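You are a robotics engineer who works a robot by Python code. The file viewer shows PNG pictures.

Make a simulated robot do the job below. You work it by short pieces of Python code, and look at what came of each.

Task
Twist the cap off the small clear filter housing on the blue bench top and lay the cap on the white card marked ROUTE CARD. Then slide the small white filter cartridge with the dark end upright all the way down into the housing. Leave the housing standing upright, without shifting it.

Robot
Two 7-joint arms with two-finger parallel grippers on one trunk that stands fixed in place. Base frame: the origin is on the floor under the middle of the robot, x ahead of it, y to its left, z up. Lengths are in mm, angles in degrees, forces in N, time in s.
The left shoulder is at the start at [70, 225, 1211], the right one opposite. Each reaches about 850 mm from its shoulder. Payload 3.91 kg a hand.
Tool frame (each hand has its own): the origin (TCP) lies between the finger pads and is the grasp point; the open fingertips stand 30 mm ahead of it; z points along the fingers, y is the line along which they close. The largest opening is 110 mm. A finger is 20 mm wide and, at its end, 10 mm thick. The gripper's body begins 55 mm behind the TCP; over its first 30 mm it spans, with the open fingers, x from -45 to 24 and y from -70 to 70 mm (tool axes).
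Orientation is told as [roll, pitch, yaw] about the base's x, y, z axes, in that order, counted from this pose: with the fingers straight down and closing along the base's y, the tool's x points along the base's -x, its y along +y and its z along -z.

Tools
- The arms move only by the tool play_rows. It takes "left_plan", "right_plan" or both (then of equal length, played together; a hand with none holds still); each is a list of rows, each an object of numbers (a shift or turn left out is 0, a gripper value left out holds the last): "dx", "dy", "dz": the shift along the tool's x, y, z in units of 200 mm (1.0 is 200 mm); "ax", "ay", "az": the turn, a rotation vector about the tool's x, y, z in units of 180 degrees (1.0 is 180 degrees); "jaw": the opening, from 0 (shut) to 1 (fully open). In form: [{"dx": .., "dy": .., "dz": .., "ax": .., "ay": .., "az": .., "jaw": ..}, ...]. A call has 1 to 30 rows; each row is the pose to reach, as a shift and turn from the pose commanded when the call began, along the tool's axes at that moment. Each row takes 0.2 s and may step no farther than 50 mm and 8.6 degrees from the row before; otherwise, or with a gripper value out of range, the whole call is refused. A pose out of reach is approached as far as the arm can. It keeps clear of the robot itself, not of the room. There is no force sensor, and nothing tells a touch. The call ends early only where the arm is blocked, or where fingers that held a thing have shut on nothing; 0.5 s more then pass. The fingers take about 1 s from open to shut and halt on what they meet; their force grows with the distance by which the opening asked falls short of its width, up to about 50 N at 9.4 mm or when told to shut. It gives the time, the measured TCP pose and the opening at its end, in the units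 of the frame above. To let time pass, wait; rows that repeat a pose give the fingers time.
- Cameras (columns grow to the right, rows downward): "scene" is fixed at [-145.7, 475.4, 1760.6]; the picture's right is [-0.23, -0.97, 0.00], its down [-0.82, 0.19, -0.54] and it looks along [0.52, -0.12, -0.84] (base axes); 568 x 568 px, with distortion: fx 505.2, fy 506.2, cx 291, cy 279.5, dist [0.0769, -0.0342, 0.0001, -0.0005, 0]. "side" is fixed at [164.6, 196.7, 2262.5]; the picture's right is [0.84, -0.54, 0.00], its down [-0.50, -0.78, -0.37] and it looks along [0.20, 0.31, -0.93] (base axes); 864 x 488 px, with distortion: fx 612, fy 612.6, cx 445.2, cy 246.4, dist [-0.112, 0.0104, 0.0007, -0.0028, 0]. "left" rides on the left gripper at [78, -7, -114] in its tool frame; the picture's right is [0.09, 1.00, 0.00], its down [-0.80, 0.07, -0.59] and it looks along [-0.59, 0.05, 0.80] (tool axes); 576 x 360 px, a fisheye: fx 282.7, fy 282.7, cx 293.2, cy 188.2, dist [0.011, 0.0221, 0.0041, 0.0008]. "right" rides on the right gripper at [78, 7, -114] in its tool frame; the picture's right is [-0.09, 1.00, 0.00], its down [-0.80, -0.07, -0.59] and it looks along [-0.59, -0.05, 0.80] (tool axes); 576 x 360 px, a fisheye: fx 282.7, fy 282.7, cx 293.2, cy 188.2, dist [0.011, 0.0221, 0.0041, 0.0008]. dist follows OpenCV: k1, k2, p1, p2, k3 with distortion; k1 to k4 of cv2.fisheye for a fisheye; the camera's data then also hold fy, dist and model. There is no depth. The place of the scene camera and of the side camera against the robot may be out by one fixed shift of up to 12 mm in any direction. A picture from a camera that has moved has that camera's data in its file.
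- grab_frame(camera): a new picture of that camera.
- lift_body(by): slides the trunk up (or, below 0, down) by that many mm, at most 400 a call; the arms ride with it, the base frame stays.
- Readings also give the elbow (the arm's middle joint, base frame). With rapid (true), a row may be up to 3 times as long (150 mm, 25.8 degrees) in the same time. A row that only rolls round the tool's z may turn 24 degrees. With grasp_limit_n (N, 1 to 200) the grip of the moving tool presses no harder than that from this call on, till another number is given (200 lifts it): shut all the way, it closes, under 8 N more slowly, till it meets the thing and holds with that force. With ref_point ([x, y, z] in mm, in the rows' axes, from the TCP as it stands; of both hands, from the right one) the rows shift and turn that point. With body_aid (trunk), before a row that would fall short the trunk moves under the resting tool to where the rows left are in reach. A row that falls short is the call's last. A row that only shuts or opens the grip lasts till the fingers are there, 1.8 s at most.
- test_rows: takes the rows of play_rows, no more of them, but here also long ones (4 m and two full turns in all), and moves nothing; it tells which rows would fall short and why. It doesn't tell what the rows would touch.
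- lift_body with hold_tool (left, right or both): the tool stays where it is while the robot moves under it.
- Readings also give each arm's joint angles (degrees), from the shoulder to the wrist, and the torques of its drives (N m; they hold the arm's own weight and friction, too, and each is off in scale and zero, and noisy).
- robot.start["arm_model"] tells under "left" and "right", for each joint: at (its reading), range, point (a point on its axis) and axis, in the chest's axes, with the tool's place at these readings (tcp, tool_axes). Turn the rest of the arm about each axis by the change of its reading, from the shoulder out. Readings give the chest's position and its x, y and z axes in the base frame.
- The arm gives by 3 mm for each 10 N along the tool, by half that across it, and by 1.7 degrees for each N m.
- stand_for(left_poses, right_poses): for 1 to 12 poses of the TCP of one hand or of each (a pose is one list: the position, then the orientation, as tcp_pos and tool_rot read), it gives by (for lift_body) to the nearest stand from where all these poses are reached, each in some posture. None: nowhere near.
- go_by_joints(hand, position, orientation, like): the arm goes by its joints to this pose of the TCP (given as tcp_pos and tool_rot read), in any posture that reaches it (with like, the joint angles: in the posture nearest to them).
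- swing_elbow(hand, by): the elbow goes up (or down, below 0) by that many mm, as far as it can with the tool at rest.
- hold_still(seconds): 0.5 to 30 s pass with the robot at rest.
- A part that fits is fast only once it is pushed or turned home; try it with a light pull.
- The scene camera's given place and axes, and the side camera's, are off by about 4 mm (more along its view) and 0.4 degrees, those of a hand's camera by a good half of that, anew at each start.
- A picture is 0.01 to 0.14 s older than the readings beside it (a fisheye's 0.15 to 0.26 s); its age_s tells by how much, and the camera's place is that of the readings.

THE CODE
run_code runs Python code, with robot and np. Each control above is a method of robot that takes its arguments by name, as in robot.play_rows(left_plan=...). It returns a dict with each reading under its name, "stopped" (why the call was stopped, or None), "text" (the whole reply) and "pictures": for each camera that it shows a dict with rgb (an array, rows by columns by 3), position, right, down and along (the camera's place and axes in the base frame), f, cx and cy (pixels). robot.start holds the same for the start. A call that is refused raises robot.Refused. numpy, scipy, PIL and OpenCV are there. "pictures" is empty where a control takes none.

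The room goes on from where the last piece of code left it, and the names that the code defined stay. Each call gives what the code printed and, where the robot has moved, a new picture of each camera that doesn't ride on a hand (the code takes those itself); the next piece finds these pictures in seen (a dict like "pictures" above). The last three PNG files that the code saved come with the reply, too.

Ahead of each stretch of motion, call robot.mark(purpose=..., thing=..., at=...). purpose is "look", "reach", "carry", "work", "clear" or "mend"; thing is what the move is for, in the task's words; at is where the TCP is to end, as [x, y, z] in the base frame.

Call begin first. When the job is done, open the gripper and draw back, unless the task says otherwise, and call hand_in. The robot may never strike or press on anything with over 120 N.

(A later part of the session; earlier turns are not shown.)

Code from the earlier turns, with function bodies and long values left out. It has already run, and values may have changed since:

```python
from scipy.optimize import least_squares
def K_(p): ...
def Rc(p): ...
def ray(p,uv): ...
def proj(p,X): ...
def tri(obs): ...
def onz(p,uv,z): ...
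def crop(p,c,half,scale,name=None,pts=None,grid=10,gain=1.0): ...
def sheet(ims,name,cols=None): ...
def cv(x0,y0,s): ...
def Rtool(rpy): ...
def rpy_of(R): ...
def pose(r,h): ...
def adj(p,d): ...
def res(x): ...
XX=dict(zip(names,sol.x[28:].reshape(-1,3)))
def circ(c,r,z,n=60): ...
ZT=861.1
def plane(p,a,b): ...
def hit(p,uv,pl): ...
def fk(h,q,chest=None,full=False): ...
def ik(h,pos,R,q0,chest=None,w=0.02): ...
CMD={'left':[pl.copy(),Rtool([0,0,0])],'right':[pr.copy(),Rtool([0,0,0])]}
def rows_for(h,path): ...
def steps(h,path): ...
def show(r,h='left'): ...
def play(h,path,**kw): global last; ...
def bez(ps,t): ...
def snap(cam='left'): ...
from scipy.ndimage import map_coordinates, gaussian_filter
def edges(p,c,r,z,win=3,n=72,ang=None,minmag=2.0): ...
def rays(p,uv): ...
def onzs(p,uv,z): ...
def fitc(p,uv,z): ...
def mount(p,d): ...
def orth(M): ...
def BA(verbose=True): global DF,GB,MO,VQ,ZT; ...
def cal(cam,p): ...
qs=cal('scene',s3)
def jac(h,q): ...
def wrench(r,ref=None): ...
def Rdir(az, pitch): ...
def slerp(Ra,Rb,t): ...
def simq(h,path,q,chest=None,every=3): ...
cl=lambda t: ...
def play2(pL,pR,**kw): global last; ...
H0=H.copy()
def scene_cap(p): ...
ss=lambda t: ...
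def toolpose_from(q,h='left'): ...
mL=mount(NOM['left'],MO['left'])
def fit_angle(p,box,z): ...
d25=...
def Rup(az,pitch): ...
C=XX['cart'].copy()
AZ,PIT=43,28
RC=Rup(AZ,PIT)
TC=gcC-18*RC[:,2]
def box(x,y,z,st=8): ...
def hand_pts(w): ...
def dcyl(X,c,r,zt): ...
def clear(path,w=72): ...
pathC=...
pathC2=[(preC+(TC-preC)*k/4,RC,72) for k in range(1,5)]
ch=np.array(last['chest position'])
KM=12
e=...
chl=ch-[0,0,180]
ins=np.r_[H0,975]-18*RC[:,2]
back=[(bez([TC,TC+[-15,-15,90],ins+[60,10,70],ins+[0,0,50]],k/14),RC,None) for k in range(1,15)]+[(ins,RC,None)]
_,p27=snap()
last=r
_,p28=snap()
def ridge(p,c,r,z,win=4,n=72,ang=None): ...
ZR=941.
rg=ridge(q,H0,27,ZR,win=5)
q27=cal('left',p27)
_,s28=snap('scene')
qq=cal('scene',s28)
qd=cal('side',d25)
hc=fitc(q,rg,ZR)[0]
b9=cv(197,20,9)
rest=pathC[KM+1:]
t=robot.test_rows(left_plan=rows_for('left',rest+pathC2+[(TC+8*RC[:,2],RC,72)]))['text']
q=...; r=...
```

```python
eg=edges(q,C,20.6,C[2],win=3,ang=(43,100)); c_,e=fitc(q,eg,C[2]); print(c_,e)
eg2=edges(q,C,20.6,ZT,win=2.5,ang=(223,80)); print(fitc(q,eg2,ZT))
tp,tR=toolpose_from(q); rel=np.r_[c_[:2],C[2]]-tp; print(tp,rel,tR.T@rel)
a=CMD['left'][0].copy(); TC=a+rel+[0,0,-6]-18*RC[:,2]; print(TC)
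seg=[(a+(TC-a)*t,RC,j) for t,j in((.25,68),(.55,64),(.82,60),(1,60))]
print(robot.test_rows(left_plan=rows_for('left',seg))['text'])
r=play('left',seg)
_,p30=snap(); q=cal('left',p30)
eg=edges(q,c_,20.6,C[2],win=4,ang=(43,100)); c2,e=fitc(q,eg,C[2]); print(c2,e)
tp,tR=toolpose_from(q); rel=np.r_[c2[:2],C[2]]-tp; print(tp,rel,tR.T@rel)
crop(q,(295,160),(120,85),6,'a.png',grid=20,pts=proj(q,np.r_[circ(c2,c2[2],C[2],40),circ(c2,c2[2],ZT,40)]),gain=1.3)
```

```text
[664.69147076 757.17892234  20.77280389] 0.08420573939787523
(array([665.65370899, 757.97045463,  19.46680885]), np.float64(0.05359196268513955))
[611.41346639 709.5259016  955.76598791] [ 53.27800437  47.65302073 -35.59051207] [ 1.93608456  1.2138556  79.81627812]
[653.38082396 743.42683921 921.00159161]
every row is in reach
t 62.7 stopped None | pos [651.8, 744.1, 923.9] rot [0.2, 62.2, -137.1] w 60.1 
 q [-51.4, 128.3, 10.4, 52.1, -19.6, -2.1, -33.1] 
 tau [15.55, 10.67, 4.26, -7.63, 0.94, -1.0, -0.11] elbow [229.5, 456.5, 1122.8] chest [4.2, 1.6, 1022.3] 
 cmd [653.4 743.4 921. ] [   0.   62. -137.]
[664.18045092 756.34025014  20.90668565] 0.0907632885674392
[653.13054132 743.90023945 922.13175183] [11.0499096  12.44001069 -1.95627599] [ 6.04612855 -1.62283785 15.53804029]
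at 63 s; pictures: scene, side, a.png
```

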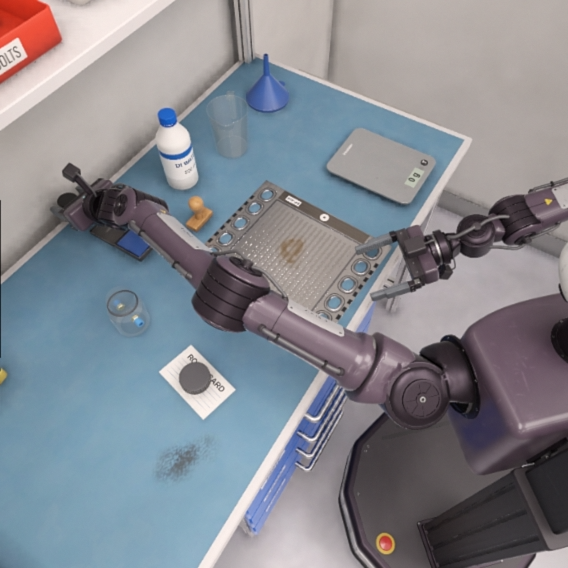

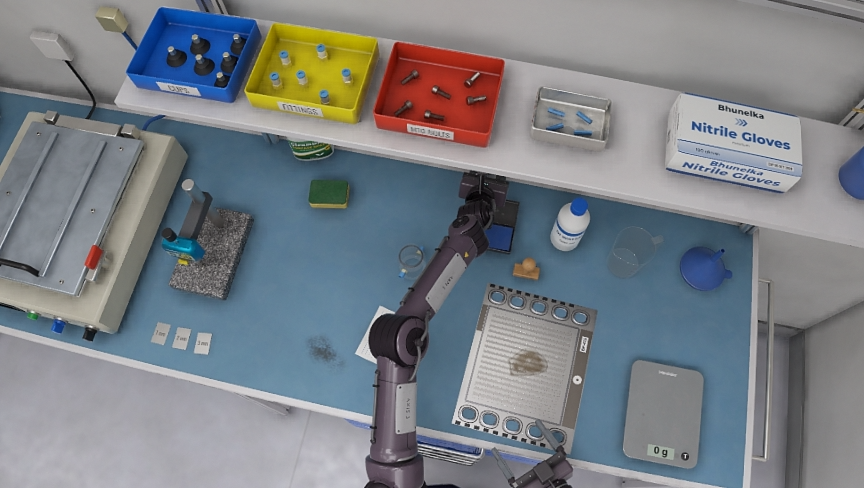

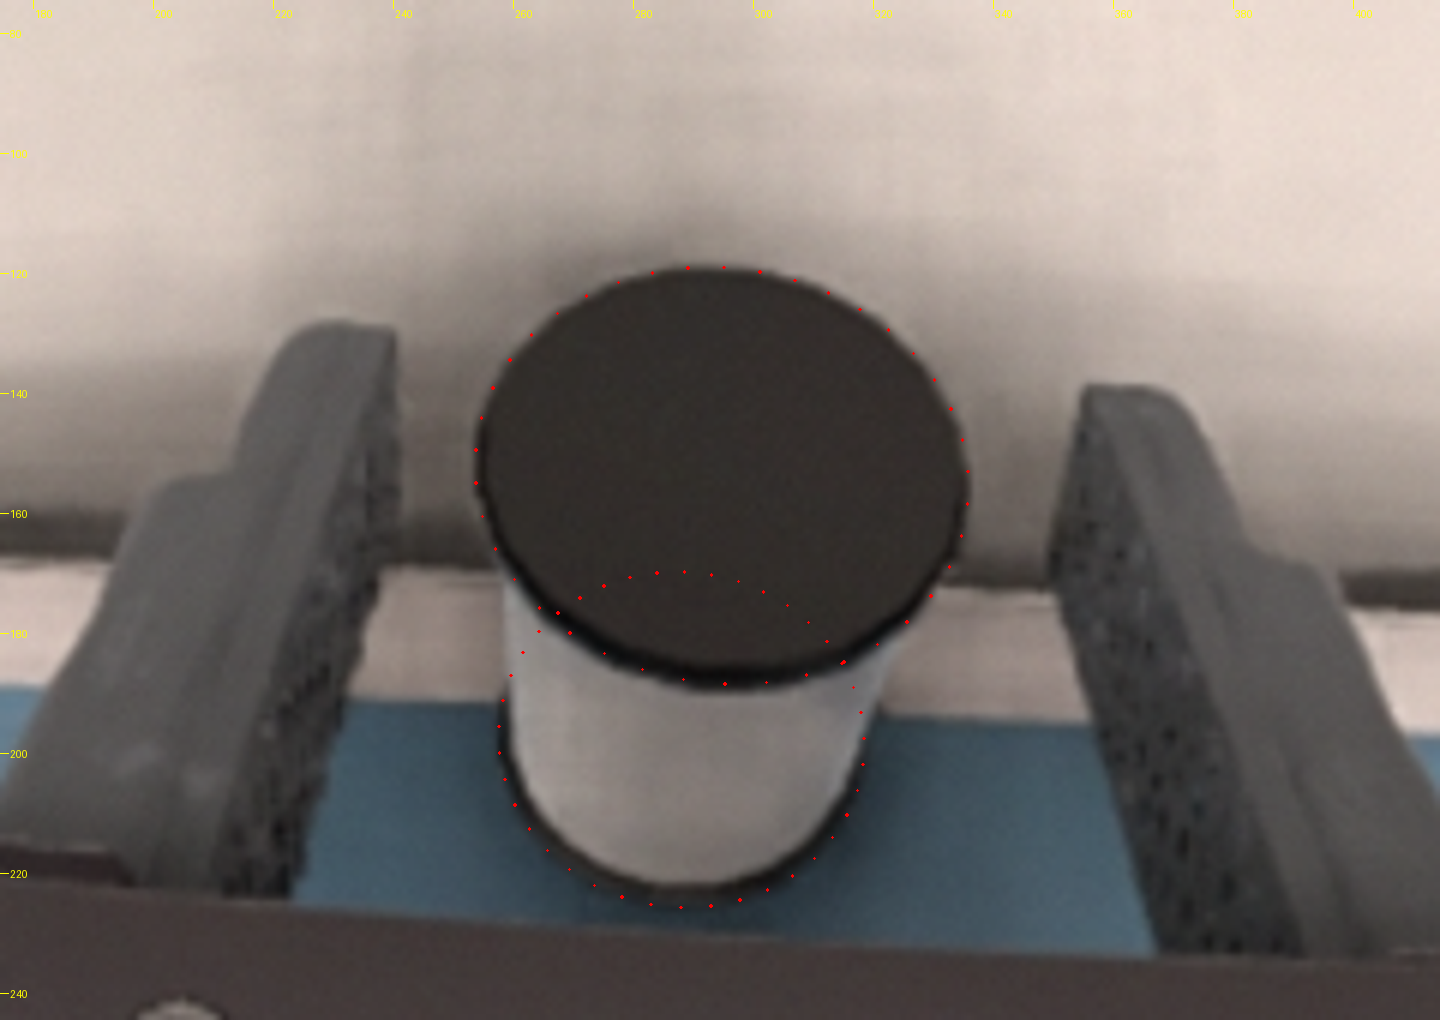

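```python
TC=TC+RC@np.array([0,-1.5,0])
r=play('left',[(TC,RC,0),(TC,RC,0)],grasp_limit_n=25)
def cart_in_tool(p,r=20.8,x0=(6,0,15.5)):
    # level frame that rides on the hand: origin at the TCP, base axes
    m=dict(mL,rgb=p['rgb']); R=CMD['left'][1]
    for k in('position','right','down','along'): m[k]=R@m[k]
    c=R@np.array(x0,float)
    for w in(4,2):
        eg=edges(m,c,r,c[2],win=w,ang=(AZ,75))
        so=least_squares(lambda v:np.r_[np.linalg.norm(onzs(m,eg,v[2])[:,:2]-v[:2],axis=1)-r,0.1*(v[2]-(R@np.array(x0,float))[2])],c,loss='soft_l1',f_scale=.15); c=so.x
    return c.round(2),m
_,p31=snap(); c31,m31=cart_in_tool(p31); print(c31)
HN=np.array([371.4,655.2])
if 34<r['left_gripper_width']<44:
    robot.mark(purpose='carry',thing='white filter cartridge (into the housing)',at=[float(HN[0]-c31[0]),float(HN[1]-c31[1]),985])
    r=play('left',[(TC+[-1,-1,6],RC,0),(TC+[-3,-3,14],RC,0)])
    _,p32=snap(); c32,m32=cart_in_tool(p32); print(c32)
    sheet([crop(m,(295,170),(90,75),5,gain=1.3,pts=proj(m,np.r_[circ(c,20.8,c[2],40),circ(c,20.8,c[2]-57,40)])) for m,c in((m31,c31),(m32,c32))],'a.png')
```

```text
t 63.7 stopped None | pos [651.4, 745.0, 922.9] rot [-0.3, 62.2, -137.5] w 45.0 
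 q [-51.5, 128.2, 10.2, 52.1, -19.5, -2.3, -33.2] 
 tau [15.54, 11.32, 4.3, -7.56, 0.82, -0.75, -0.04] elbow [226.6, 462.3, 1123.1] chest [4.3, 1.6, 1022.3] 
 cmd [652.4 744.5 921. ] [   0.   62. -137.]
[11.34 11.41 -0.86]
at 64 s; pictures: scene, side
```

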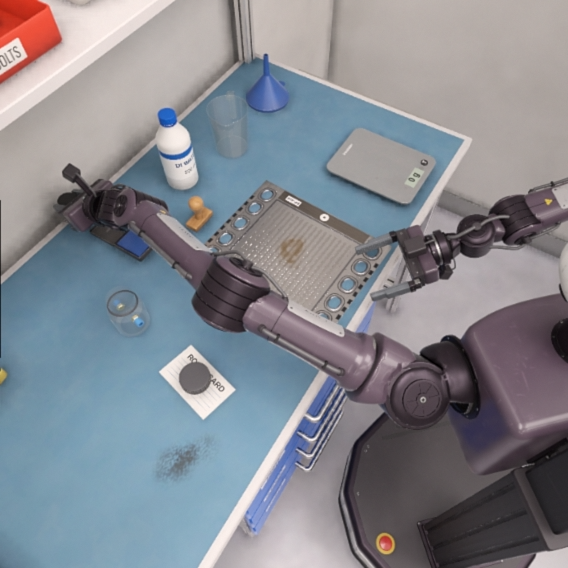

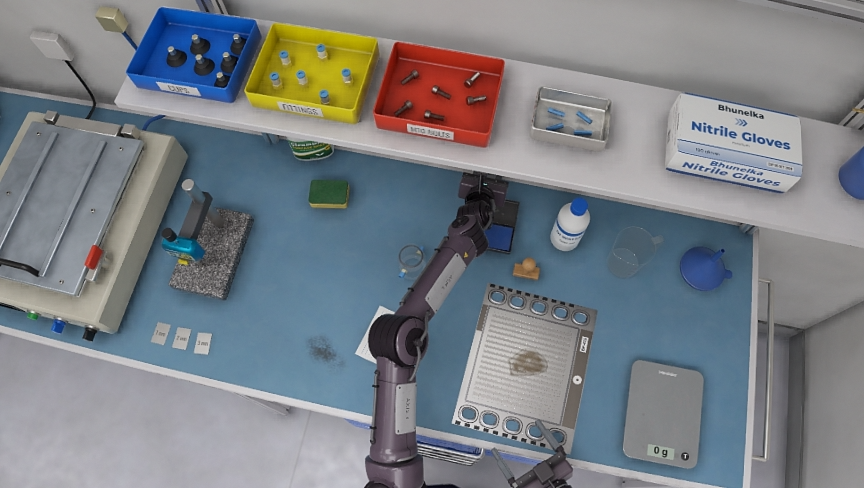

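```python
r=robot.hold_still(seconds=0.5); last=r; show(r)
_,p32=snap(); c32,m32=cart_in_tool(p32); print(c32)
sheet([crop(m,(295,170),(90,75),5,gain=1.3,pts=proj(m,np.r_[circ(c,20.8,c[2],40),circ(c,20.8,c[2]-57,40)])) for m,c in((m31,c31),(m32,c32))],'a.png')
```

```text
t 64.3 stopped None | pos [651.1, 744.6, 922.9] rot [0.3, 62.3, -137.1] w 40.1 
 q [-51.3, 128.0, 10.2, 52.3, -19.3, -2.4, -33.2] 
 tau [14.85, 9.96, 4.02, -7.14, 0.74, -0.63, -0.07] elbow [229.4, 458.2, 1123.6] chest [4.1, 1.5, 1022.3] 
 cmd [652.4 744.5 921. ] [   0.   62. -137.]
[11.45 10.95 -0.94]
at 64 s; pictures: scene, side, a.png
```

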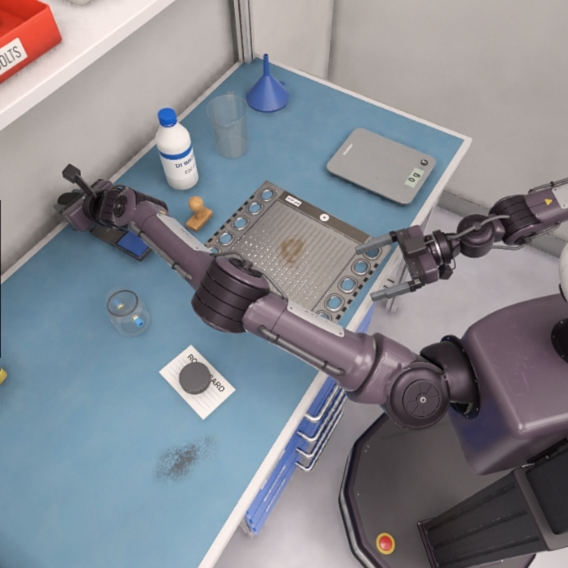

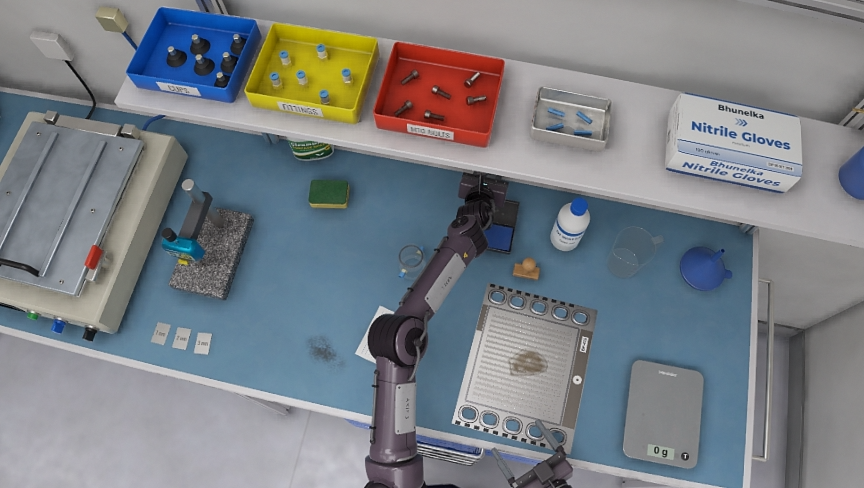

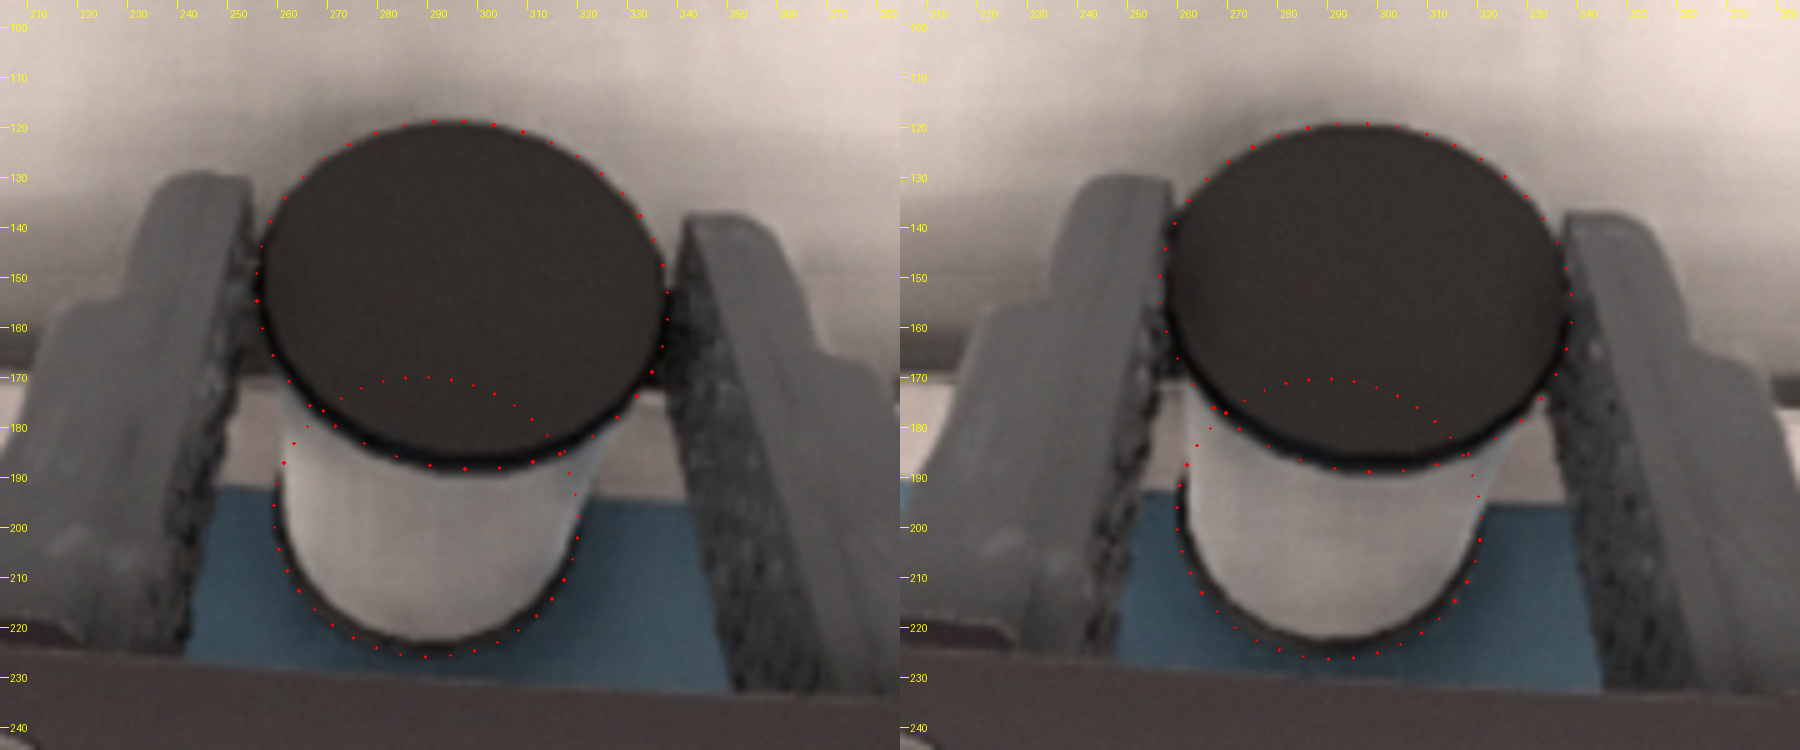

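```python
ct=RC.T@c32
AZ2=58; RI=Rup(AZ2,PIT); offI=RI@ct
ZRIM=959.; 
hovI=np.r_[HN,ZRIM+57+10]-offI
side=hovI+np.r_[52*np.cos(np.radians(-42)),52*np.sin(np.radians(-42)),8]
N=14; up=TC+[-2,-2,10]
pathI=[(TC+[-.5,-.5,4],RC,0),(up,RC,0)]+[(bez([up,up+[-15,-15,60],side+[110,-5,-10],side],ss(k/N)),Rup(AZ+(AZ2-AZ)*cl((k-1)/(N-2)),PIT),0) for k in range(1,N+1)]
fut=[((side+hovI)/2,RI,0),(hovI,RI,0),(hovI-[0,0,44],RI,0)]
print(clear(pathI,41),steps('left',pathI))
print([(round(np.linalg.norm((it[0]+it[1]@ct)[:2]-HN)),round((it[0]+it[1]@ct)[2]-57)) for it in pathI])
t=robot.test_rows(left_plan=rows_for('left',pathI+fut))['text']; print(t)
if t.startswith('every'):
    robot.mark(purpose='carry',thing='white filter cartridge (into the housing)',at=[float(v) for v in hovI-[0,0,44]])
    r=play('left',pathI); AZ=AZ2
    _,p33=snap(); c33,m33=cart_in_tool(p33); print(c33,offI)
    q=cal('left',p33)
    crop(q,(288,180),(288,180),3,'a.png',grid=20,pts=np.r_[proj(q,circ(HN,26.2,ZR)),proj(m33,np.r_[circ(offI,20.8,offI[2],40),circ(offI,20.8,offI[2]-57,40)])])
```

```text
{'housing': 45.0, 'fittings': 62.0, 'stamp': 64.0, 'bottle': 107.0, 'cap': 151.0, 'shelf': 148.0, 'wall': 12.0, 'bench': 39.0} (np.float64(32.1), np.float64(1.3))
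[(308, 867), (307, 873), (303, 881), (297, 890), (286, 901), (271, 912), (251, 923), (228, 934), (202, 944), (174, 952), (147, 960), (122, 966), (99, 970), (79, 973), (63, 976), (52, 977)]
every row is in reach
t 68.0 stopped None | pos [402.0, 607.6, 1033.2] rot [0.1, 62.1, -122.1] w 40.1 
 q [27.9, 132.9, -22.2, 119.6, -63.0, -22.1, -15.2] 
 tau [4.31, 11.25, 7.3, -6.19, 0.36, -0.92, -0.02] elbow [-3.3, 446.9, 1204.8] chest [2.4, 2.1, 1021.4] 
 cmd [ 401.8  606.9 1034.9] [   0.   62. -122.]
[ 8.28 13.64 -1.02] [ 8.22578217 13.54036586 -0.94      ]
at 68 s; pictures: scene, side, a.png
```

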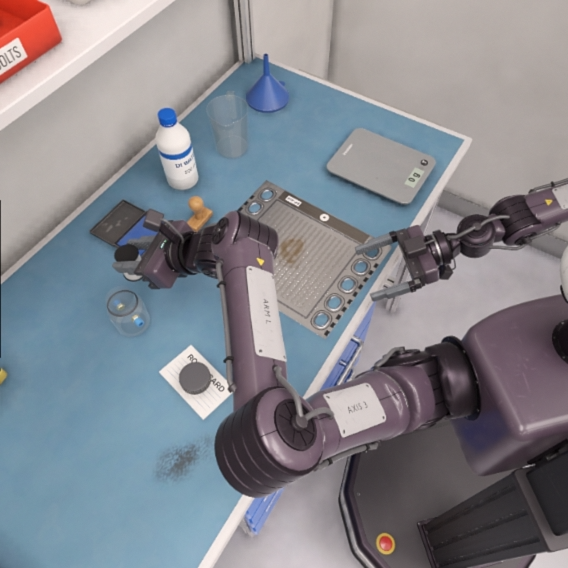

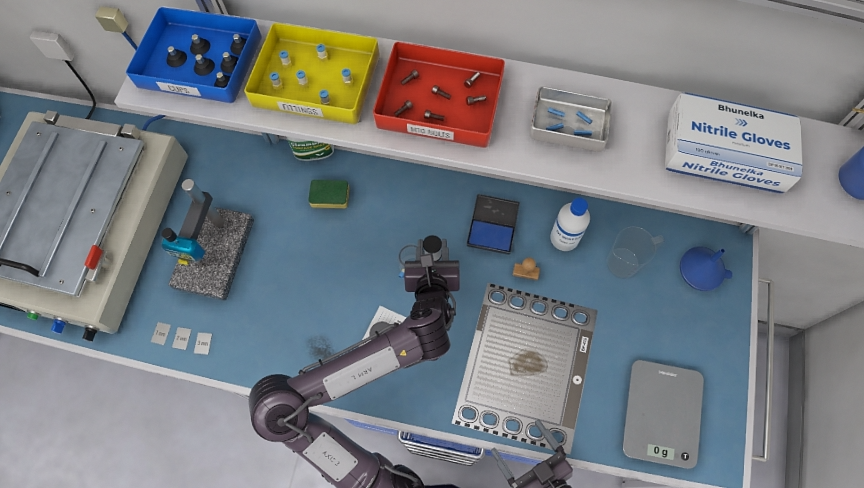

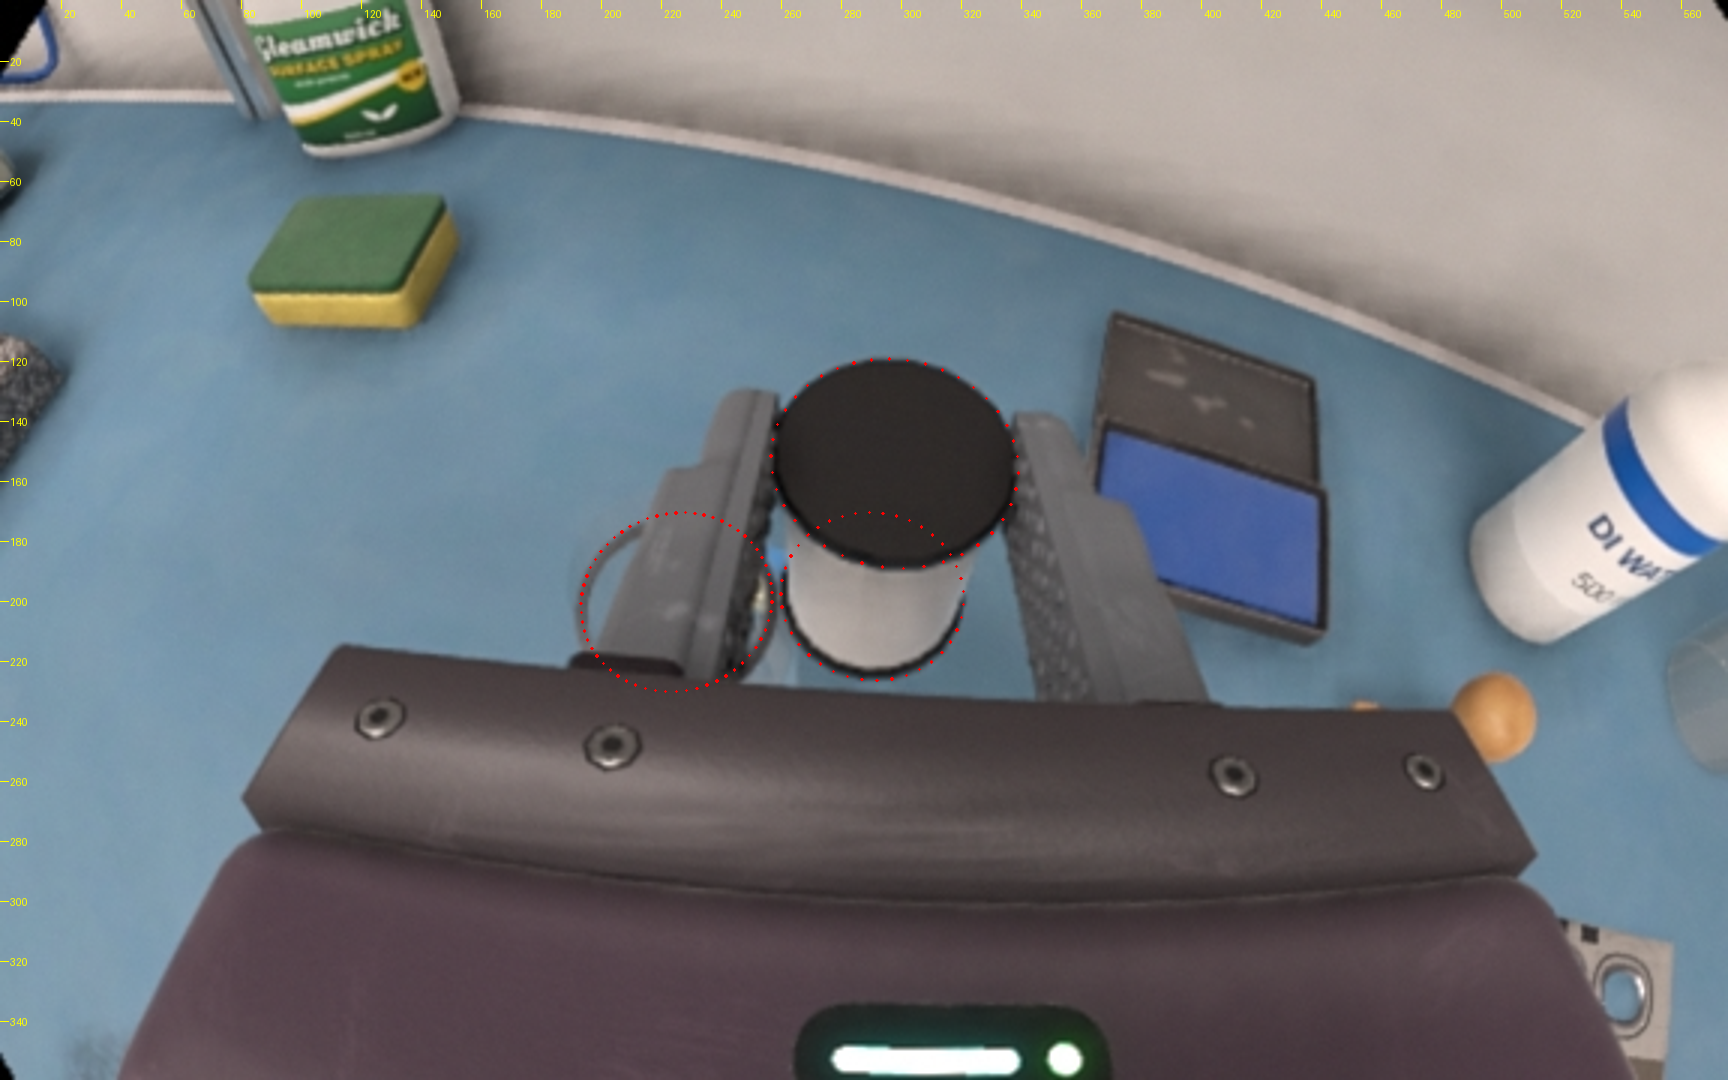

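```python
tp,tR=toolpose_from(q); print(tp,rpy_of(tR))
rg=np.r_[ridge(q,HN,26.2,ZR,win=3.5,ang=(135,32),n=144),ridge(q,HN,26.2,ZR,win=3,ang=(305,18),n=144)]
f_=fitc(q,rg,ZR); print(len(rg),f_)
Xr=onzs(q,rg,ZR)[:,:2]; 
so=least_squares(lambda v:np.r_[np.linalg.norm(onzs(q,rg,v[2])[:,:2]-v[:2],axis=1)-26.3,0.3*(v[2]-ZR)],np.r_[HN,ZR],loss='soft_l1',f_scale=.2); print(so.x)
crop(q,(240,195),(60,45),10,'c.png',pts=np.r_[rg],gain=1.3)
bot=tp+tR@(ct+RC.T@np.array([0,0,-57.])); print('bottom',bot)
d=so.x[:2]-bot[:2]; print(d,(hovI-side)[:2])
if np.linalg.norm(d-(hovI-side)[:2])<3:
    a=CMD['left'][0].copy(); hv=a+np.r_[d,-9]
    r=play('left',[(bez([a,hv+[0,0,8],hv],t),RI,0) for t in(.15,.35,.6,.85,1)])
    _,p34=snap(); q=cal('left',p34); _,s34=snap('scene'); _,d34=snap('side'); _,r34=snap('right')
    crop(q,(290,190),(60,45),10,'a.png',pts=proj(q,circ(HN,26.3,ZR)),gain=1.4)
    uv=proj(cal('right',r34),np.r_[HN,960])[0]
    sheet([crop(s34,(118,295),35,9,gain=1.3),crop(d34,(411,250),35,9,gain=1.3),crop(r34,uv,35,9,gain=1.3)],'b.png')
```

```text
[ 401.89073791  606.64467196 1032.21795447] [ 4.28049826e-02  6.20035865e+01 -1.22022036e+02]
40 (array([370.42951651, 653.02899743,  25.90712632]), np.float64(0.07028129642705316))
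[370.56121514 654.36585389 938.01714918]
bottom [410.1485515  620.1679372  974.27907138]
[-39.58733636  34.19791669] [-38.64353092  34.79479153]
t 69.3 stopped None | pos [360.6, 642.0, 1024.3] rot [0.0, 62.1, -122.2] w 40.1 
 q [42.2, 134.2, -36.6, 120.8, -57.4, -22.5, -25.6] 
 tau [2.75, 10.54, 7.31, -6.14, 0.83, -1.06, -0.07] elbow [-52.6, 446.3, 1179.8] chest [2.3, 2.1, 1021.1] 
 cmd [ 362.2  641.1 1025.9] [   0.   62. -122.]
at 69 s; pictures: scene, side, c.png, a.png, b.png
```

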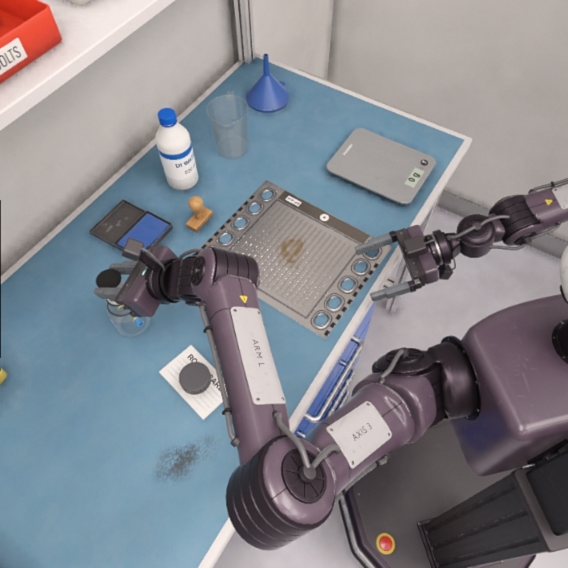

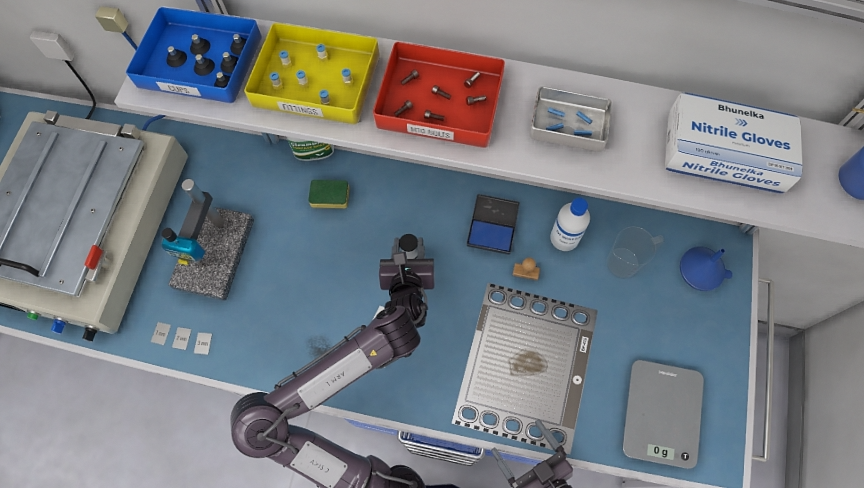

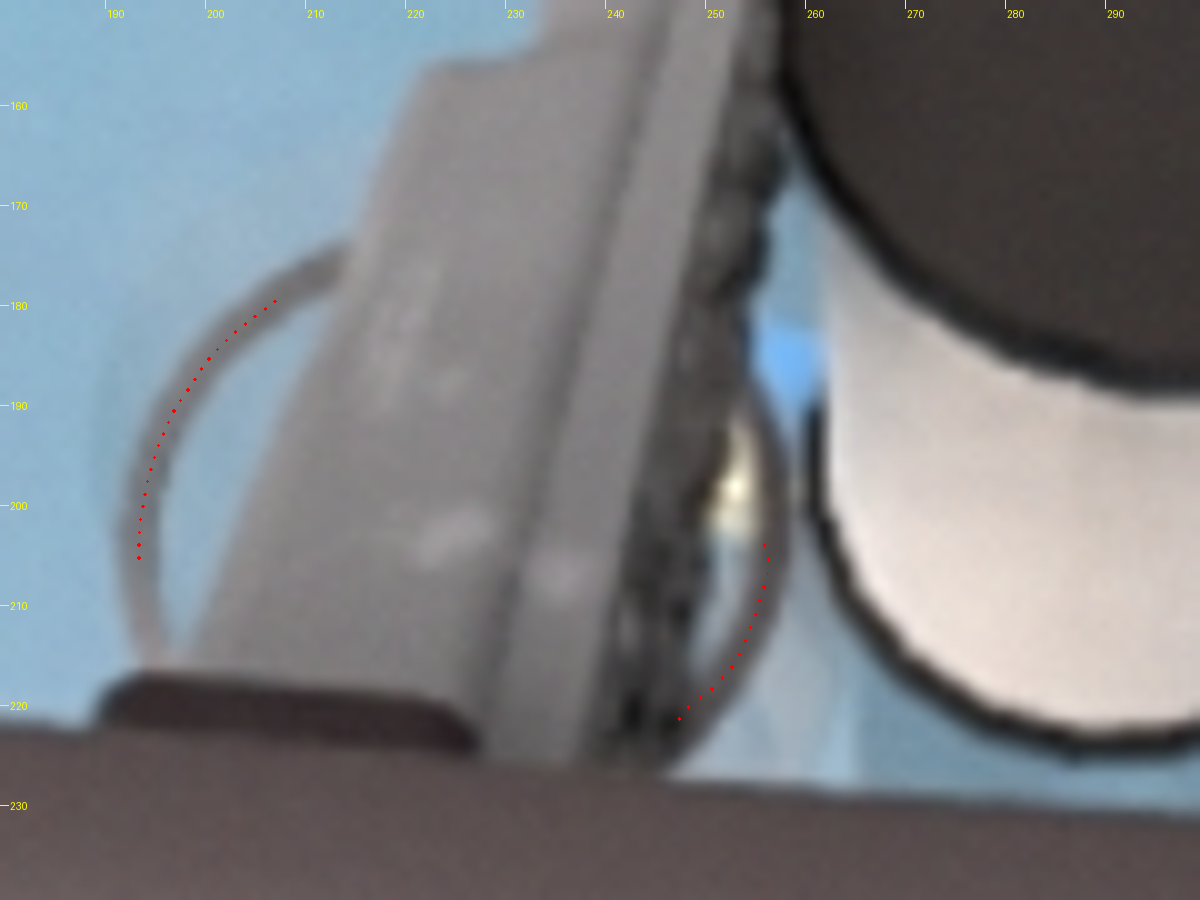

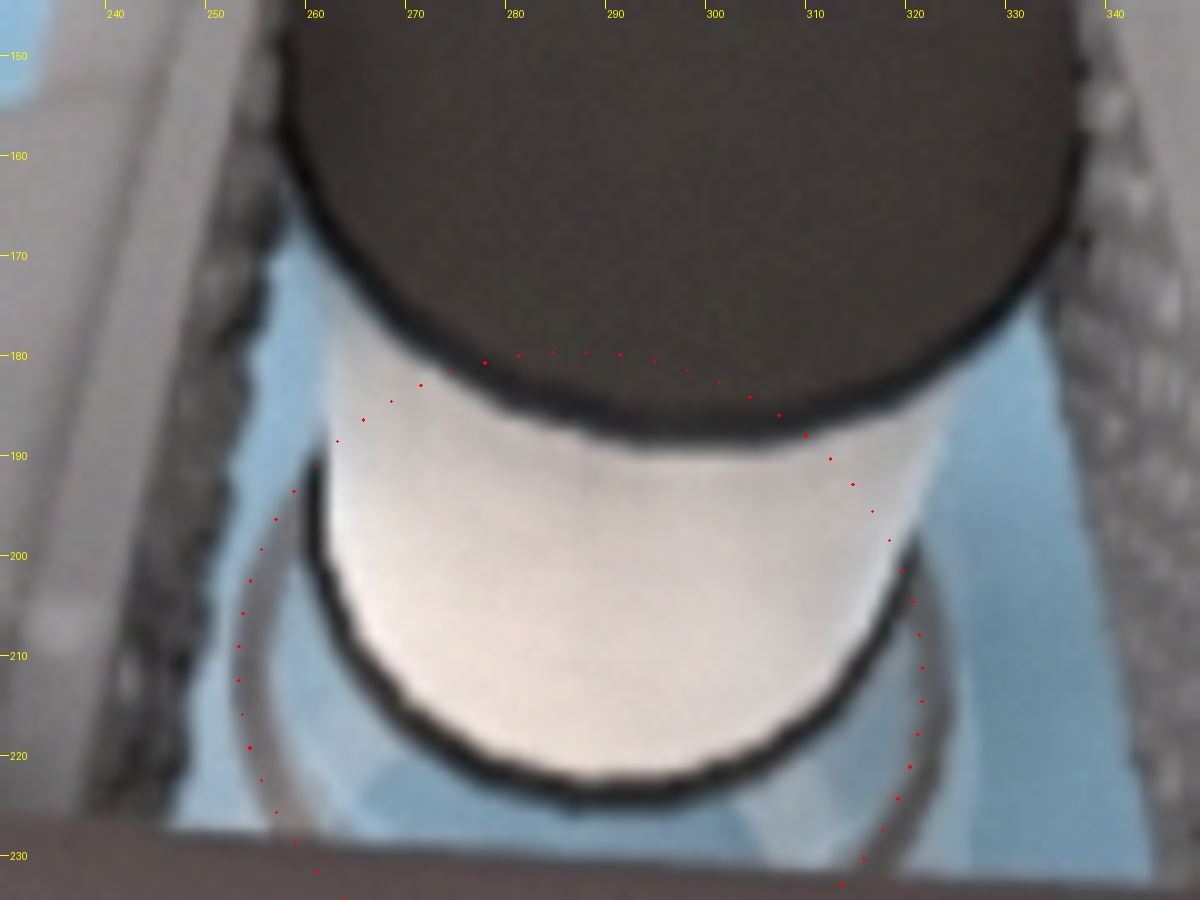

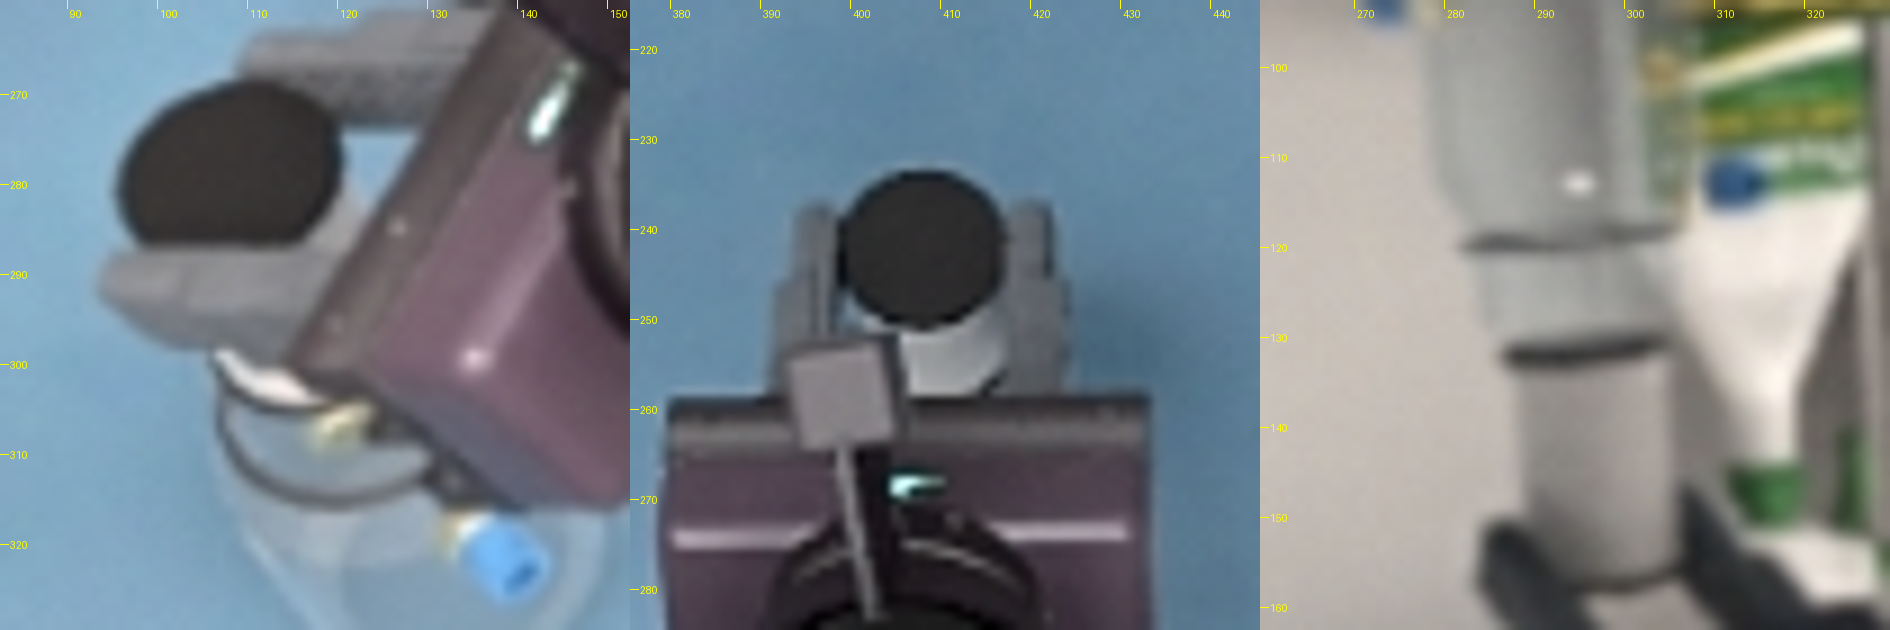

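```python
tp,tR=toolpose_from(q); top=tp+tR@ct; bot=tp+tR@(ct+RC.T@np.array([0,0,-57.])); print('tp',tp,'top',top,'bot',bot)
rg=np.r_[ridge(q,HN,26.2,ZR,win=3.2,ang=(150,22),n=144),ridge(q,HN+[.6,-.4],26.2,ZR,win=3.2,ang=(325,22),n=144)]
for z in(939,941): 
    f_=fitc(q,rg,z)[0]; print('hand ring',z,f_,'ring-bot',f_[:2]-bot[:2])
qs_=cal('scene',s34); qd_=cal('side',d34)
e1=edges(qs_,top,20.8,top[2],win=2,ang=(30,60)); e2=edges(qd_,top,20.8,top[2],win=2,ang=(60,70))
f=lambda v:np.r_[np.linalg.norm(onzs(qs_,e1,v[2])[:,:2]-v[:2],axis=1)-20.8,np.linalg.norm(onzs(qd_,e2,v[2])[:,:2]-v[:2],axis=1)-20.8,.5*(v[2]-top[2])]
so=least_squares(f,top,loss='soft_l1',f_scale=.3); print('fixed cams top',so.x,'ring (371.2,654.7) - top',np.array([371.2,654.7])-so.x[:2])
sheet([crop(qs_,(118,295),35,9,gain=1.3,pts=proj(qs_,np.r_[circ(so.x,20.8,so.x[2],30),circ(so.x,20.8,so.x[2]-57,30),circ([371.2,654.7],26,941,30)])),crop(qd_,(411,250),35,9,gain=1.3,pts=proj(qd_,circ(so.x,20.8,so.x[2],30)))],'b.png')
```

```text
tp [ 363.07000468  641.32262825 1025.01650732] top [ 371.33321383  654.83916984 1024.07443989] bot [371.44266441 654.75884249 967.07278132]
hand ring 939 [371.98534656 654.25226179  26.32775235] ring-bot [ 0.54268215 -0.5065807 ]
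hand ring 941 [371.50004467 653.6569347   26.06885604] ring-bot [ 0.05738026 -1.10190779]
fixed cams top [ 370.81042809  655.52506076 1023.90850248] ring (371.2,654.7) - top [ 0.38957191 -0.82506076]
at 69 s; pictures: b.png
```

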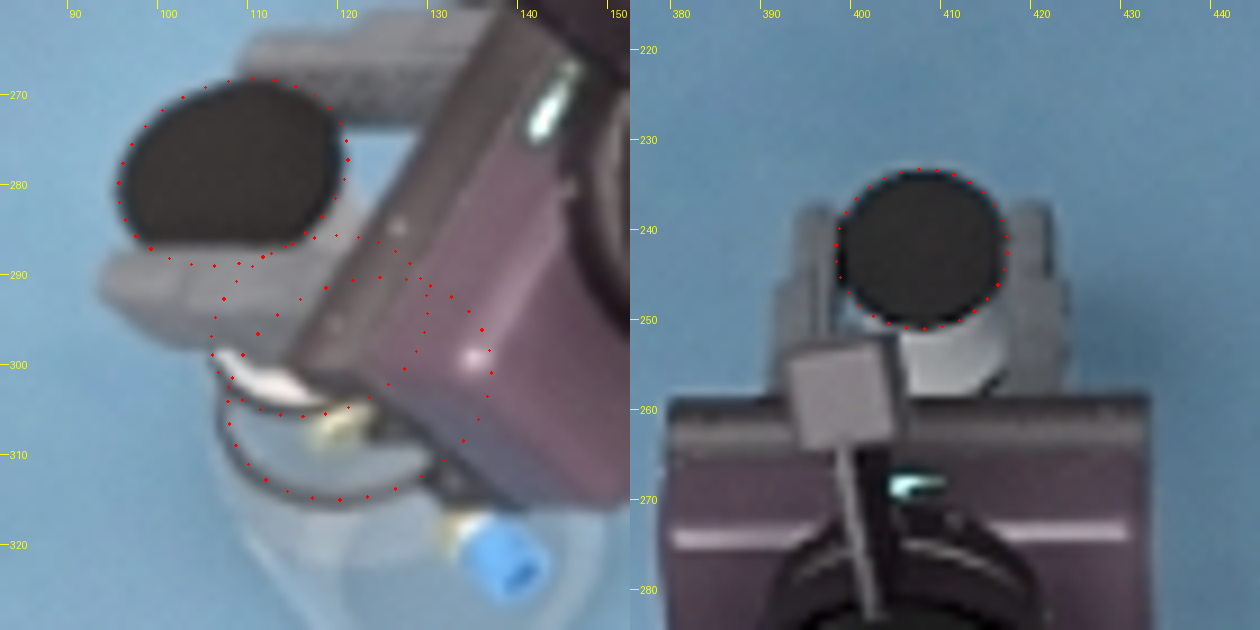

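```python
REF6=last
hv=CMD['left'][0]+[0.3,-0.8,0]
r=play('left',[(hv-[0,0,dz],RI,0) for dz in(3,6.5,10,13.5,17)]); print(wrench(r,REF6))
_,p35=snap(); q=cal('left',p35); _,s35=snap('scene'); _,r35=snap('right'); print(cart_in_tool(p35)[0])
tp,tR=toolpose_from(q); bot=tp+tR@(ct+RC.T@np.array([0,0,-57.]))
rg=np.r_[ridge(q,bot,26.2,940,win=3.2,ang=(150,22),n=144),ridge(q,bot,26.2,940,win=3.2,ang=(325,22),n=144)]
f_=fitc(q,rg,940)[0]; print(bot,f_,f_[:2]-bot[:2])
sheet([crop(p,(290,190),(60,45),7,gain=1.4) for p in(p34,p35)],'a.png')
sheet([crop(s35,(118,295),35,9,gain=1.3),crop(r35,uv,35,9,gain=1.3)],'b.png')
```

```text
t 70.8 stopped None | pos [361.8, 639.7, 1008.0] rot [0.2, 62.1, -122.0] w 40.1 
 q [42.3, 133.6, -39.3, 122.0, -55.6, -24.8, -25.3] 
 tau [2.82, 11.1, 7.55, -5.29, 0.67, -0.93, -0.03] elbow [-53.3, 451.2, 1177.0] chest [2.2, 2.0, 1021.0] 
 cmd [ 362.5  640.3 1008.9] [   0.   62. -122.]
[-2.72 -3.2   0.68  0.04 -0.11 -0.04]
[10.81 17.38 -4.58]
[370.50533386 654.01321051 950.32759843] [373.28062712 660.21427156  27.24390321] [2.77529326 6.20106105]
at 71 s; pictures: scene, side, a.png, b.png
```

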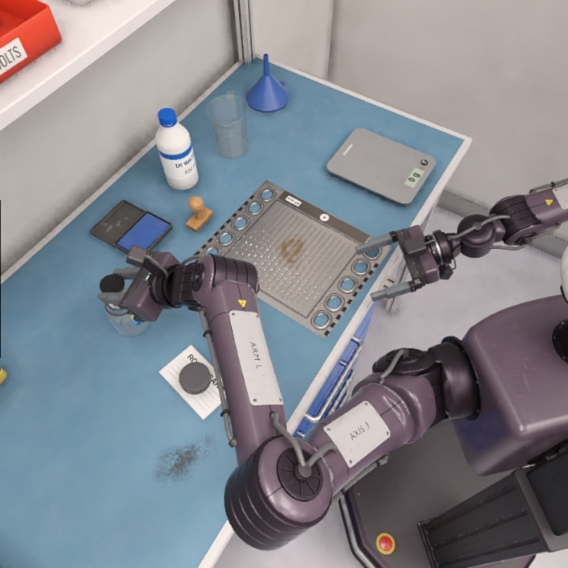

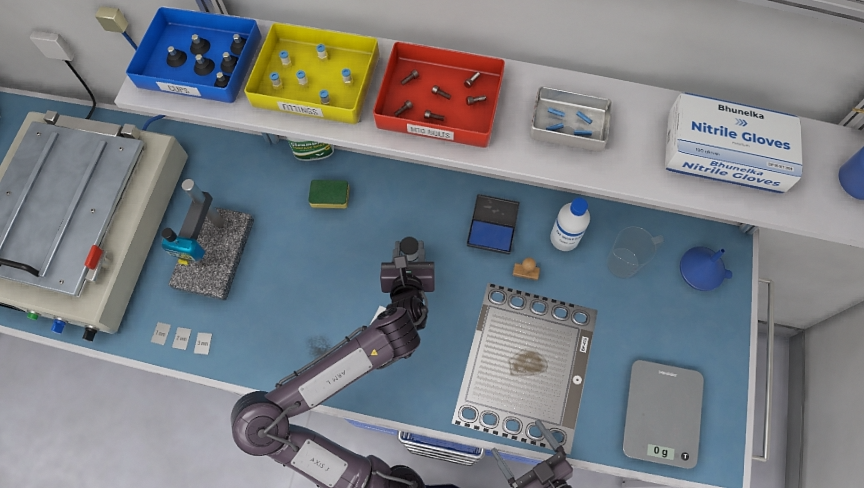

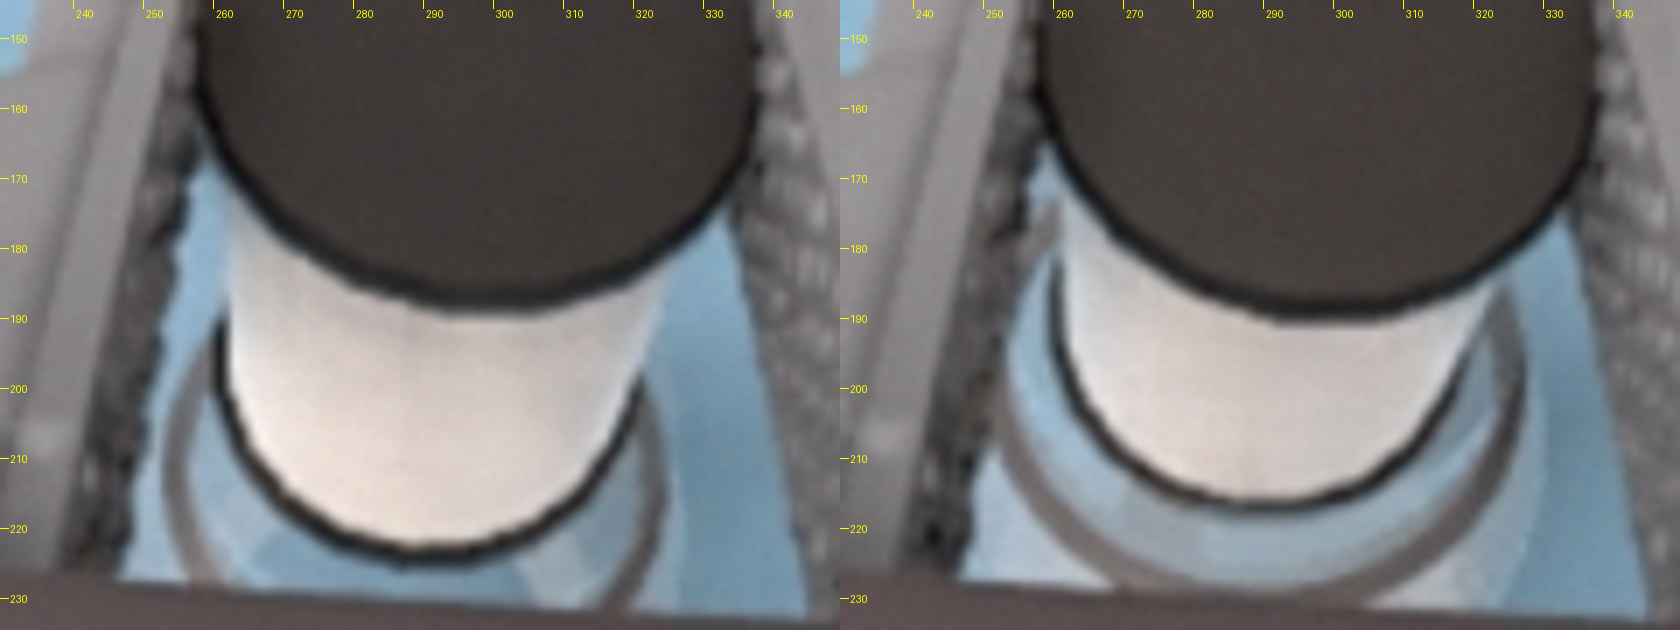

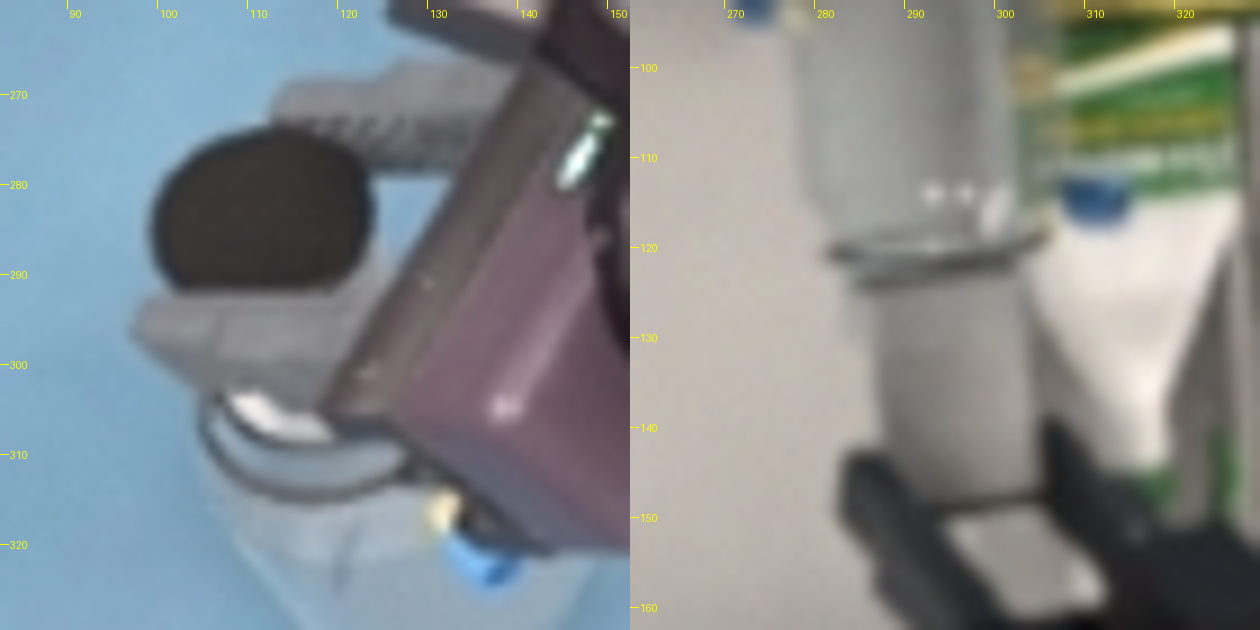

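```python
def avg(cam,n=8):
    ps=[snap(cam)[1] for _ in range(n)]; p=dict(ps[-1]); p['rgb']=np.mean([x['rgb'] for x in ps],0); return p
def enh(p,c,half,lo=2,hi=98):
    x0,y0=int(c[0]-half),int(c[1]-half); sub=p['rgb'][y0:y0+2*half,x0:x0+2*half].astype(float)
    a,b=np.percentile(sub,[lo,hi],axis=(0,1)); return dict(p,rgb=np.clip((p['rgb']-a)/(b-a)*255,0,255))
sA=avg('scene'); rA=avg('right'); lA=avg('left'); dA=avg('side')
base=circ([371.2,654.7],32.3,ZT+1,40)
sheet([crop(enh(p,(128,320),24,15,92),(125,310),32,10,pts=proj(qs,np.r_[base,circ([371.2,654.7],26,941,30)])) for p in(s28,s34,sA)],'a.png')
sheet([crop(enh(p,(293,115),35),(293,115),42,9) for p in(r34,rA)],'b.png')
crop(enh(lA,(290,200),45),(290,185),(65,55),9,'c.png')
```

```text
at 71 s; pictures: a.png, b.png, c.png
```

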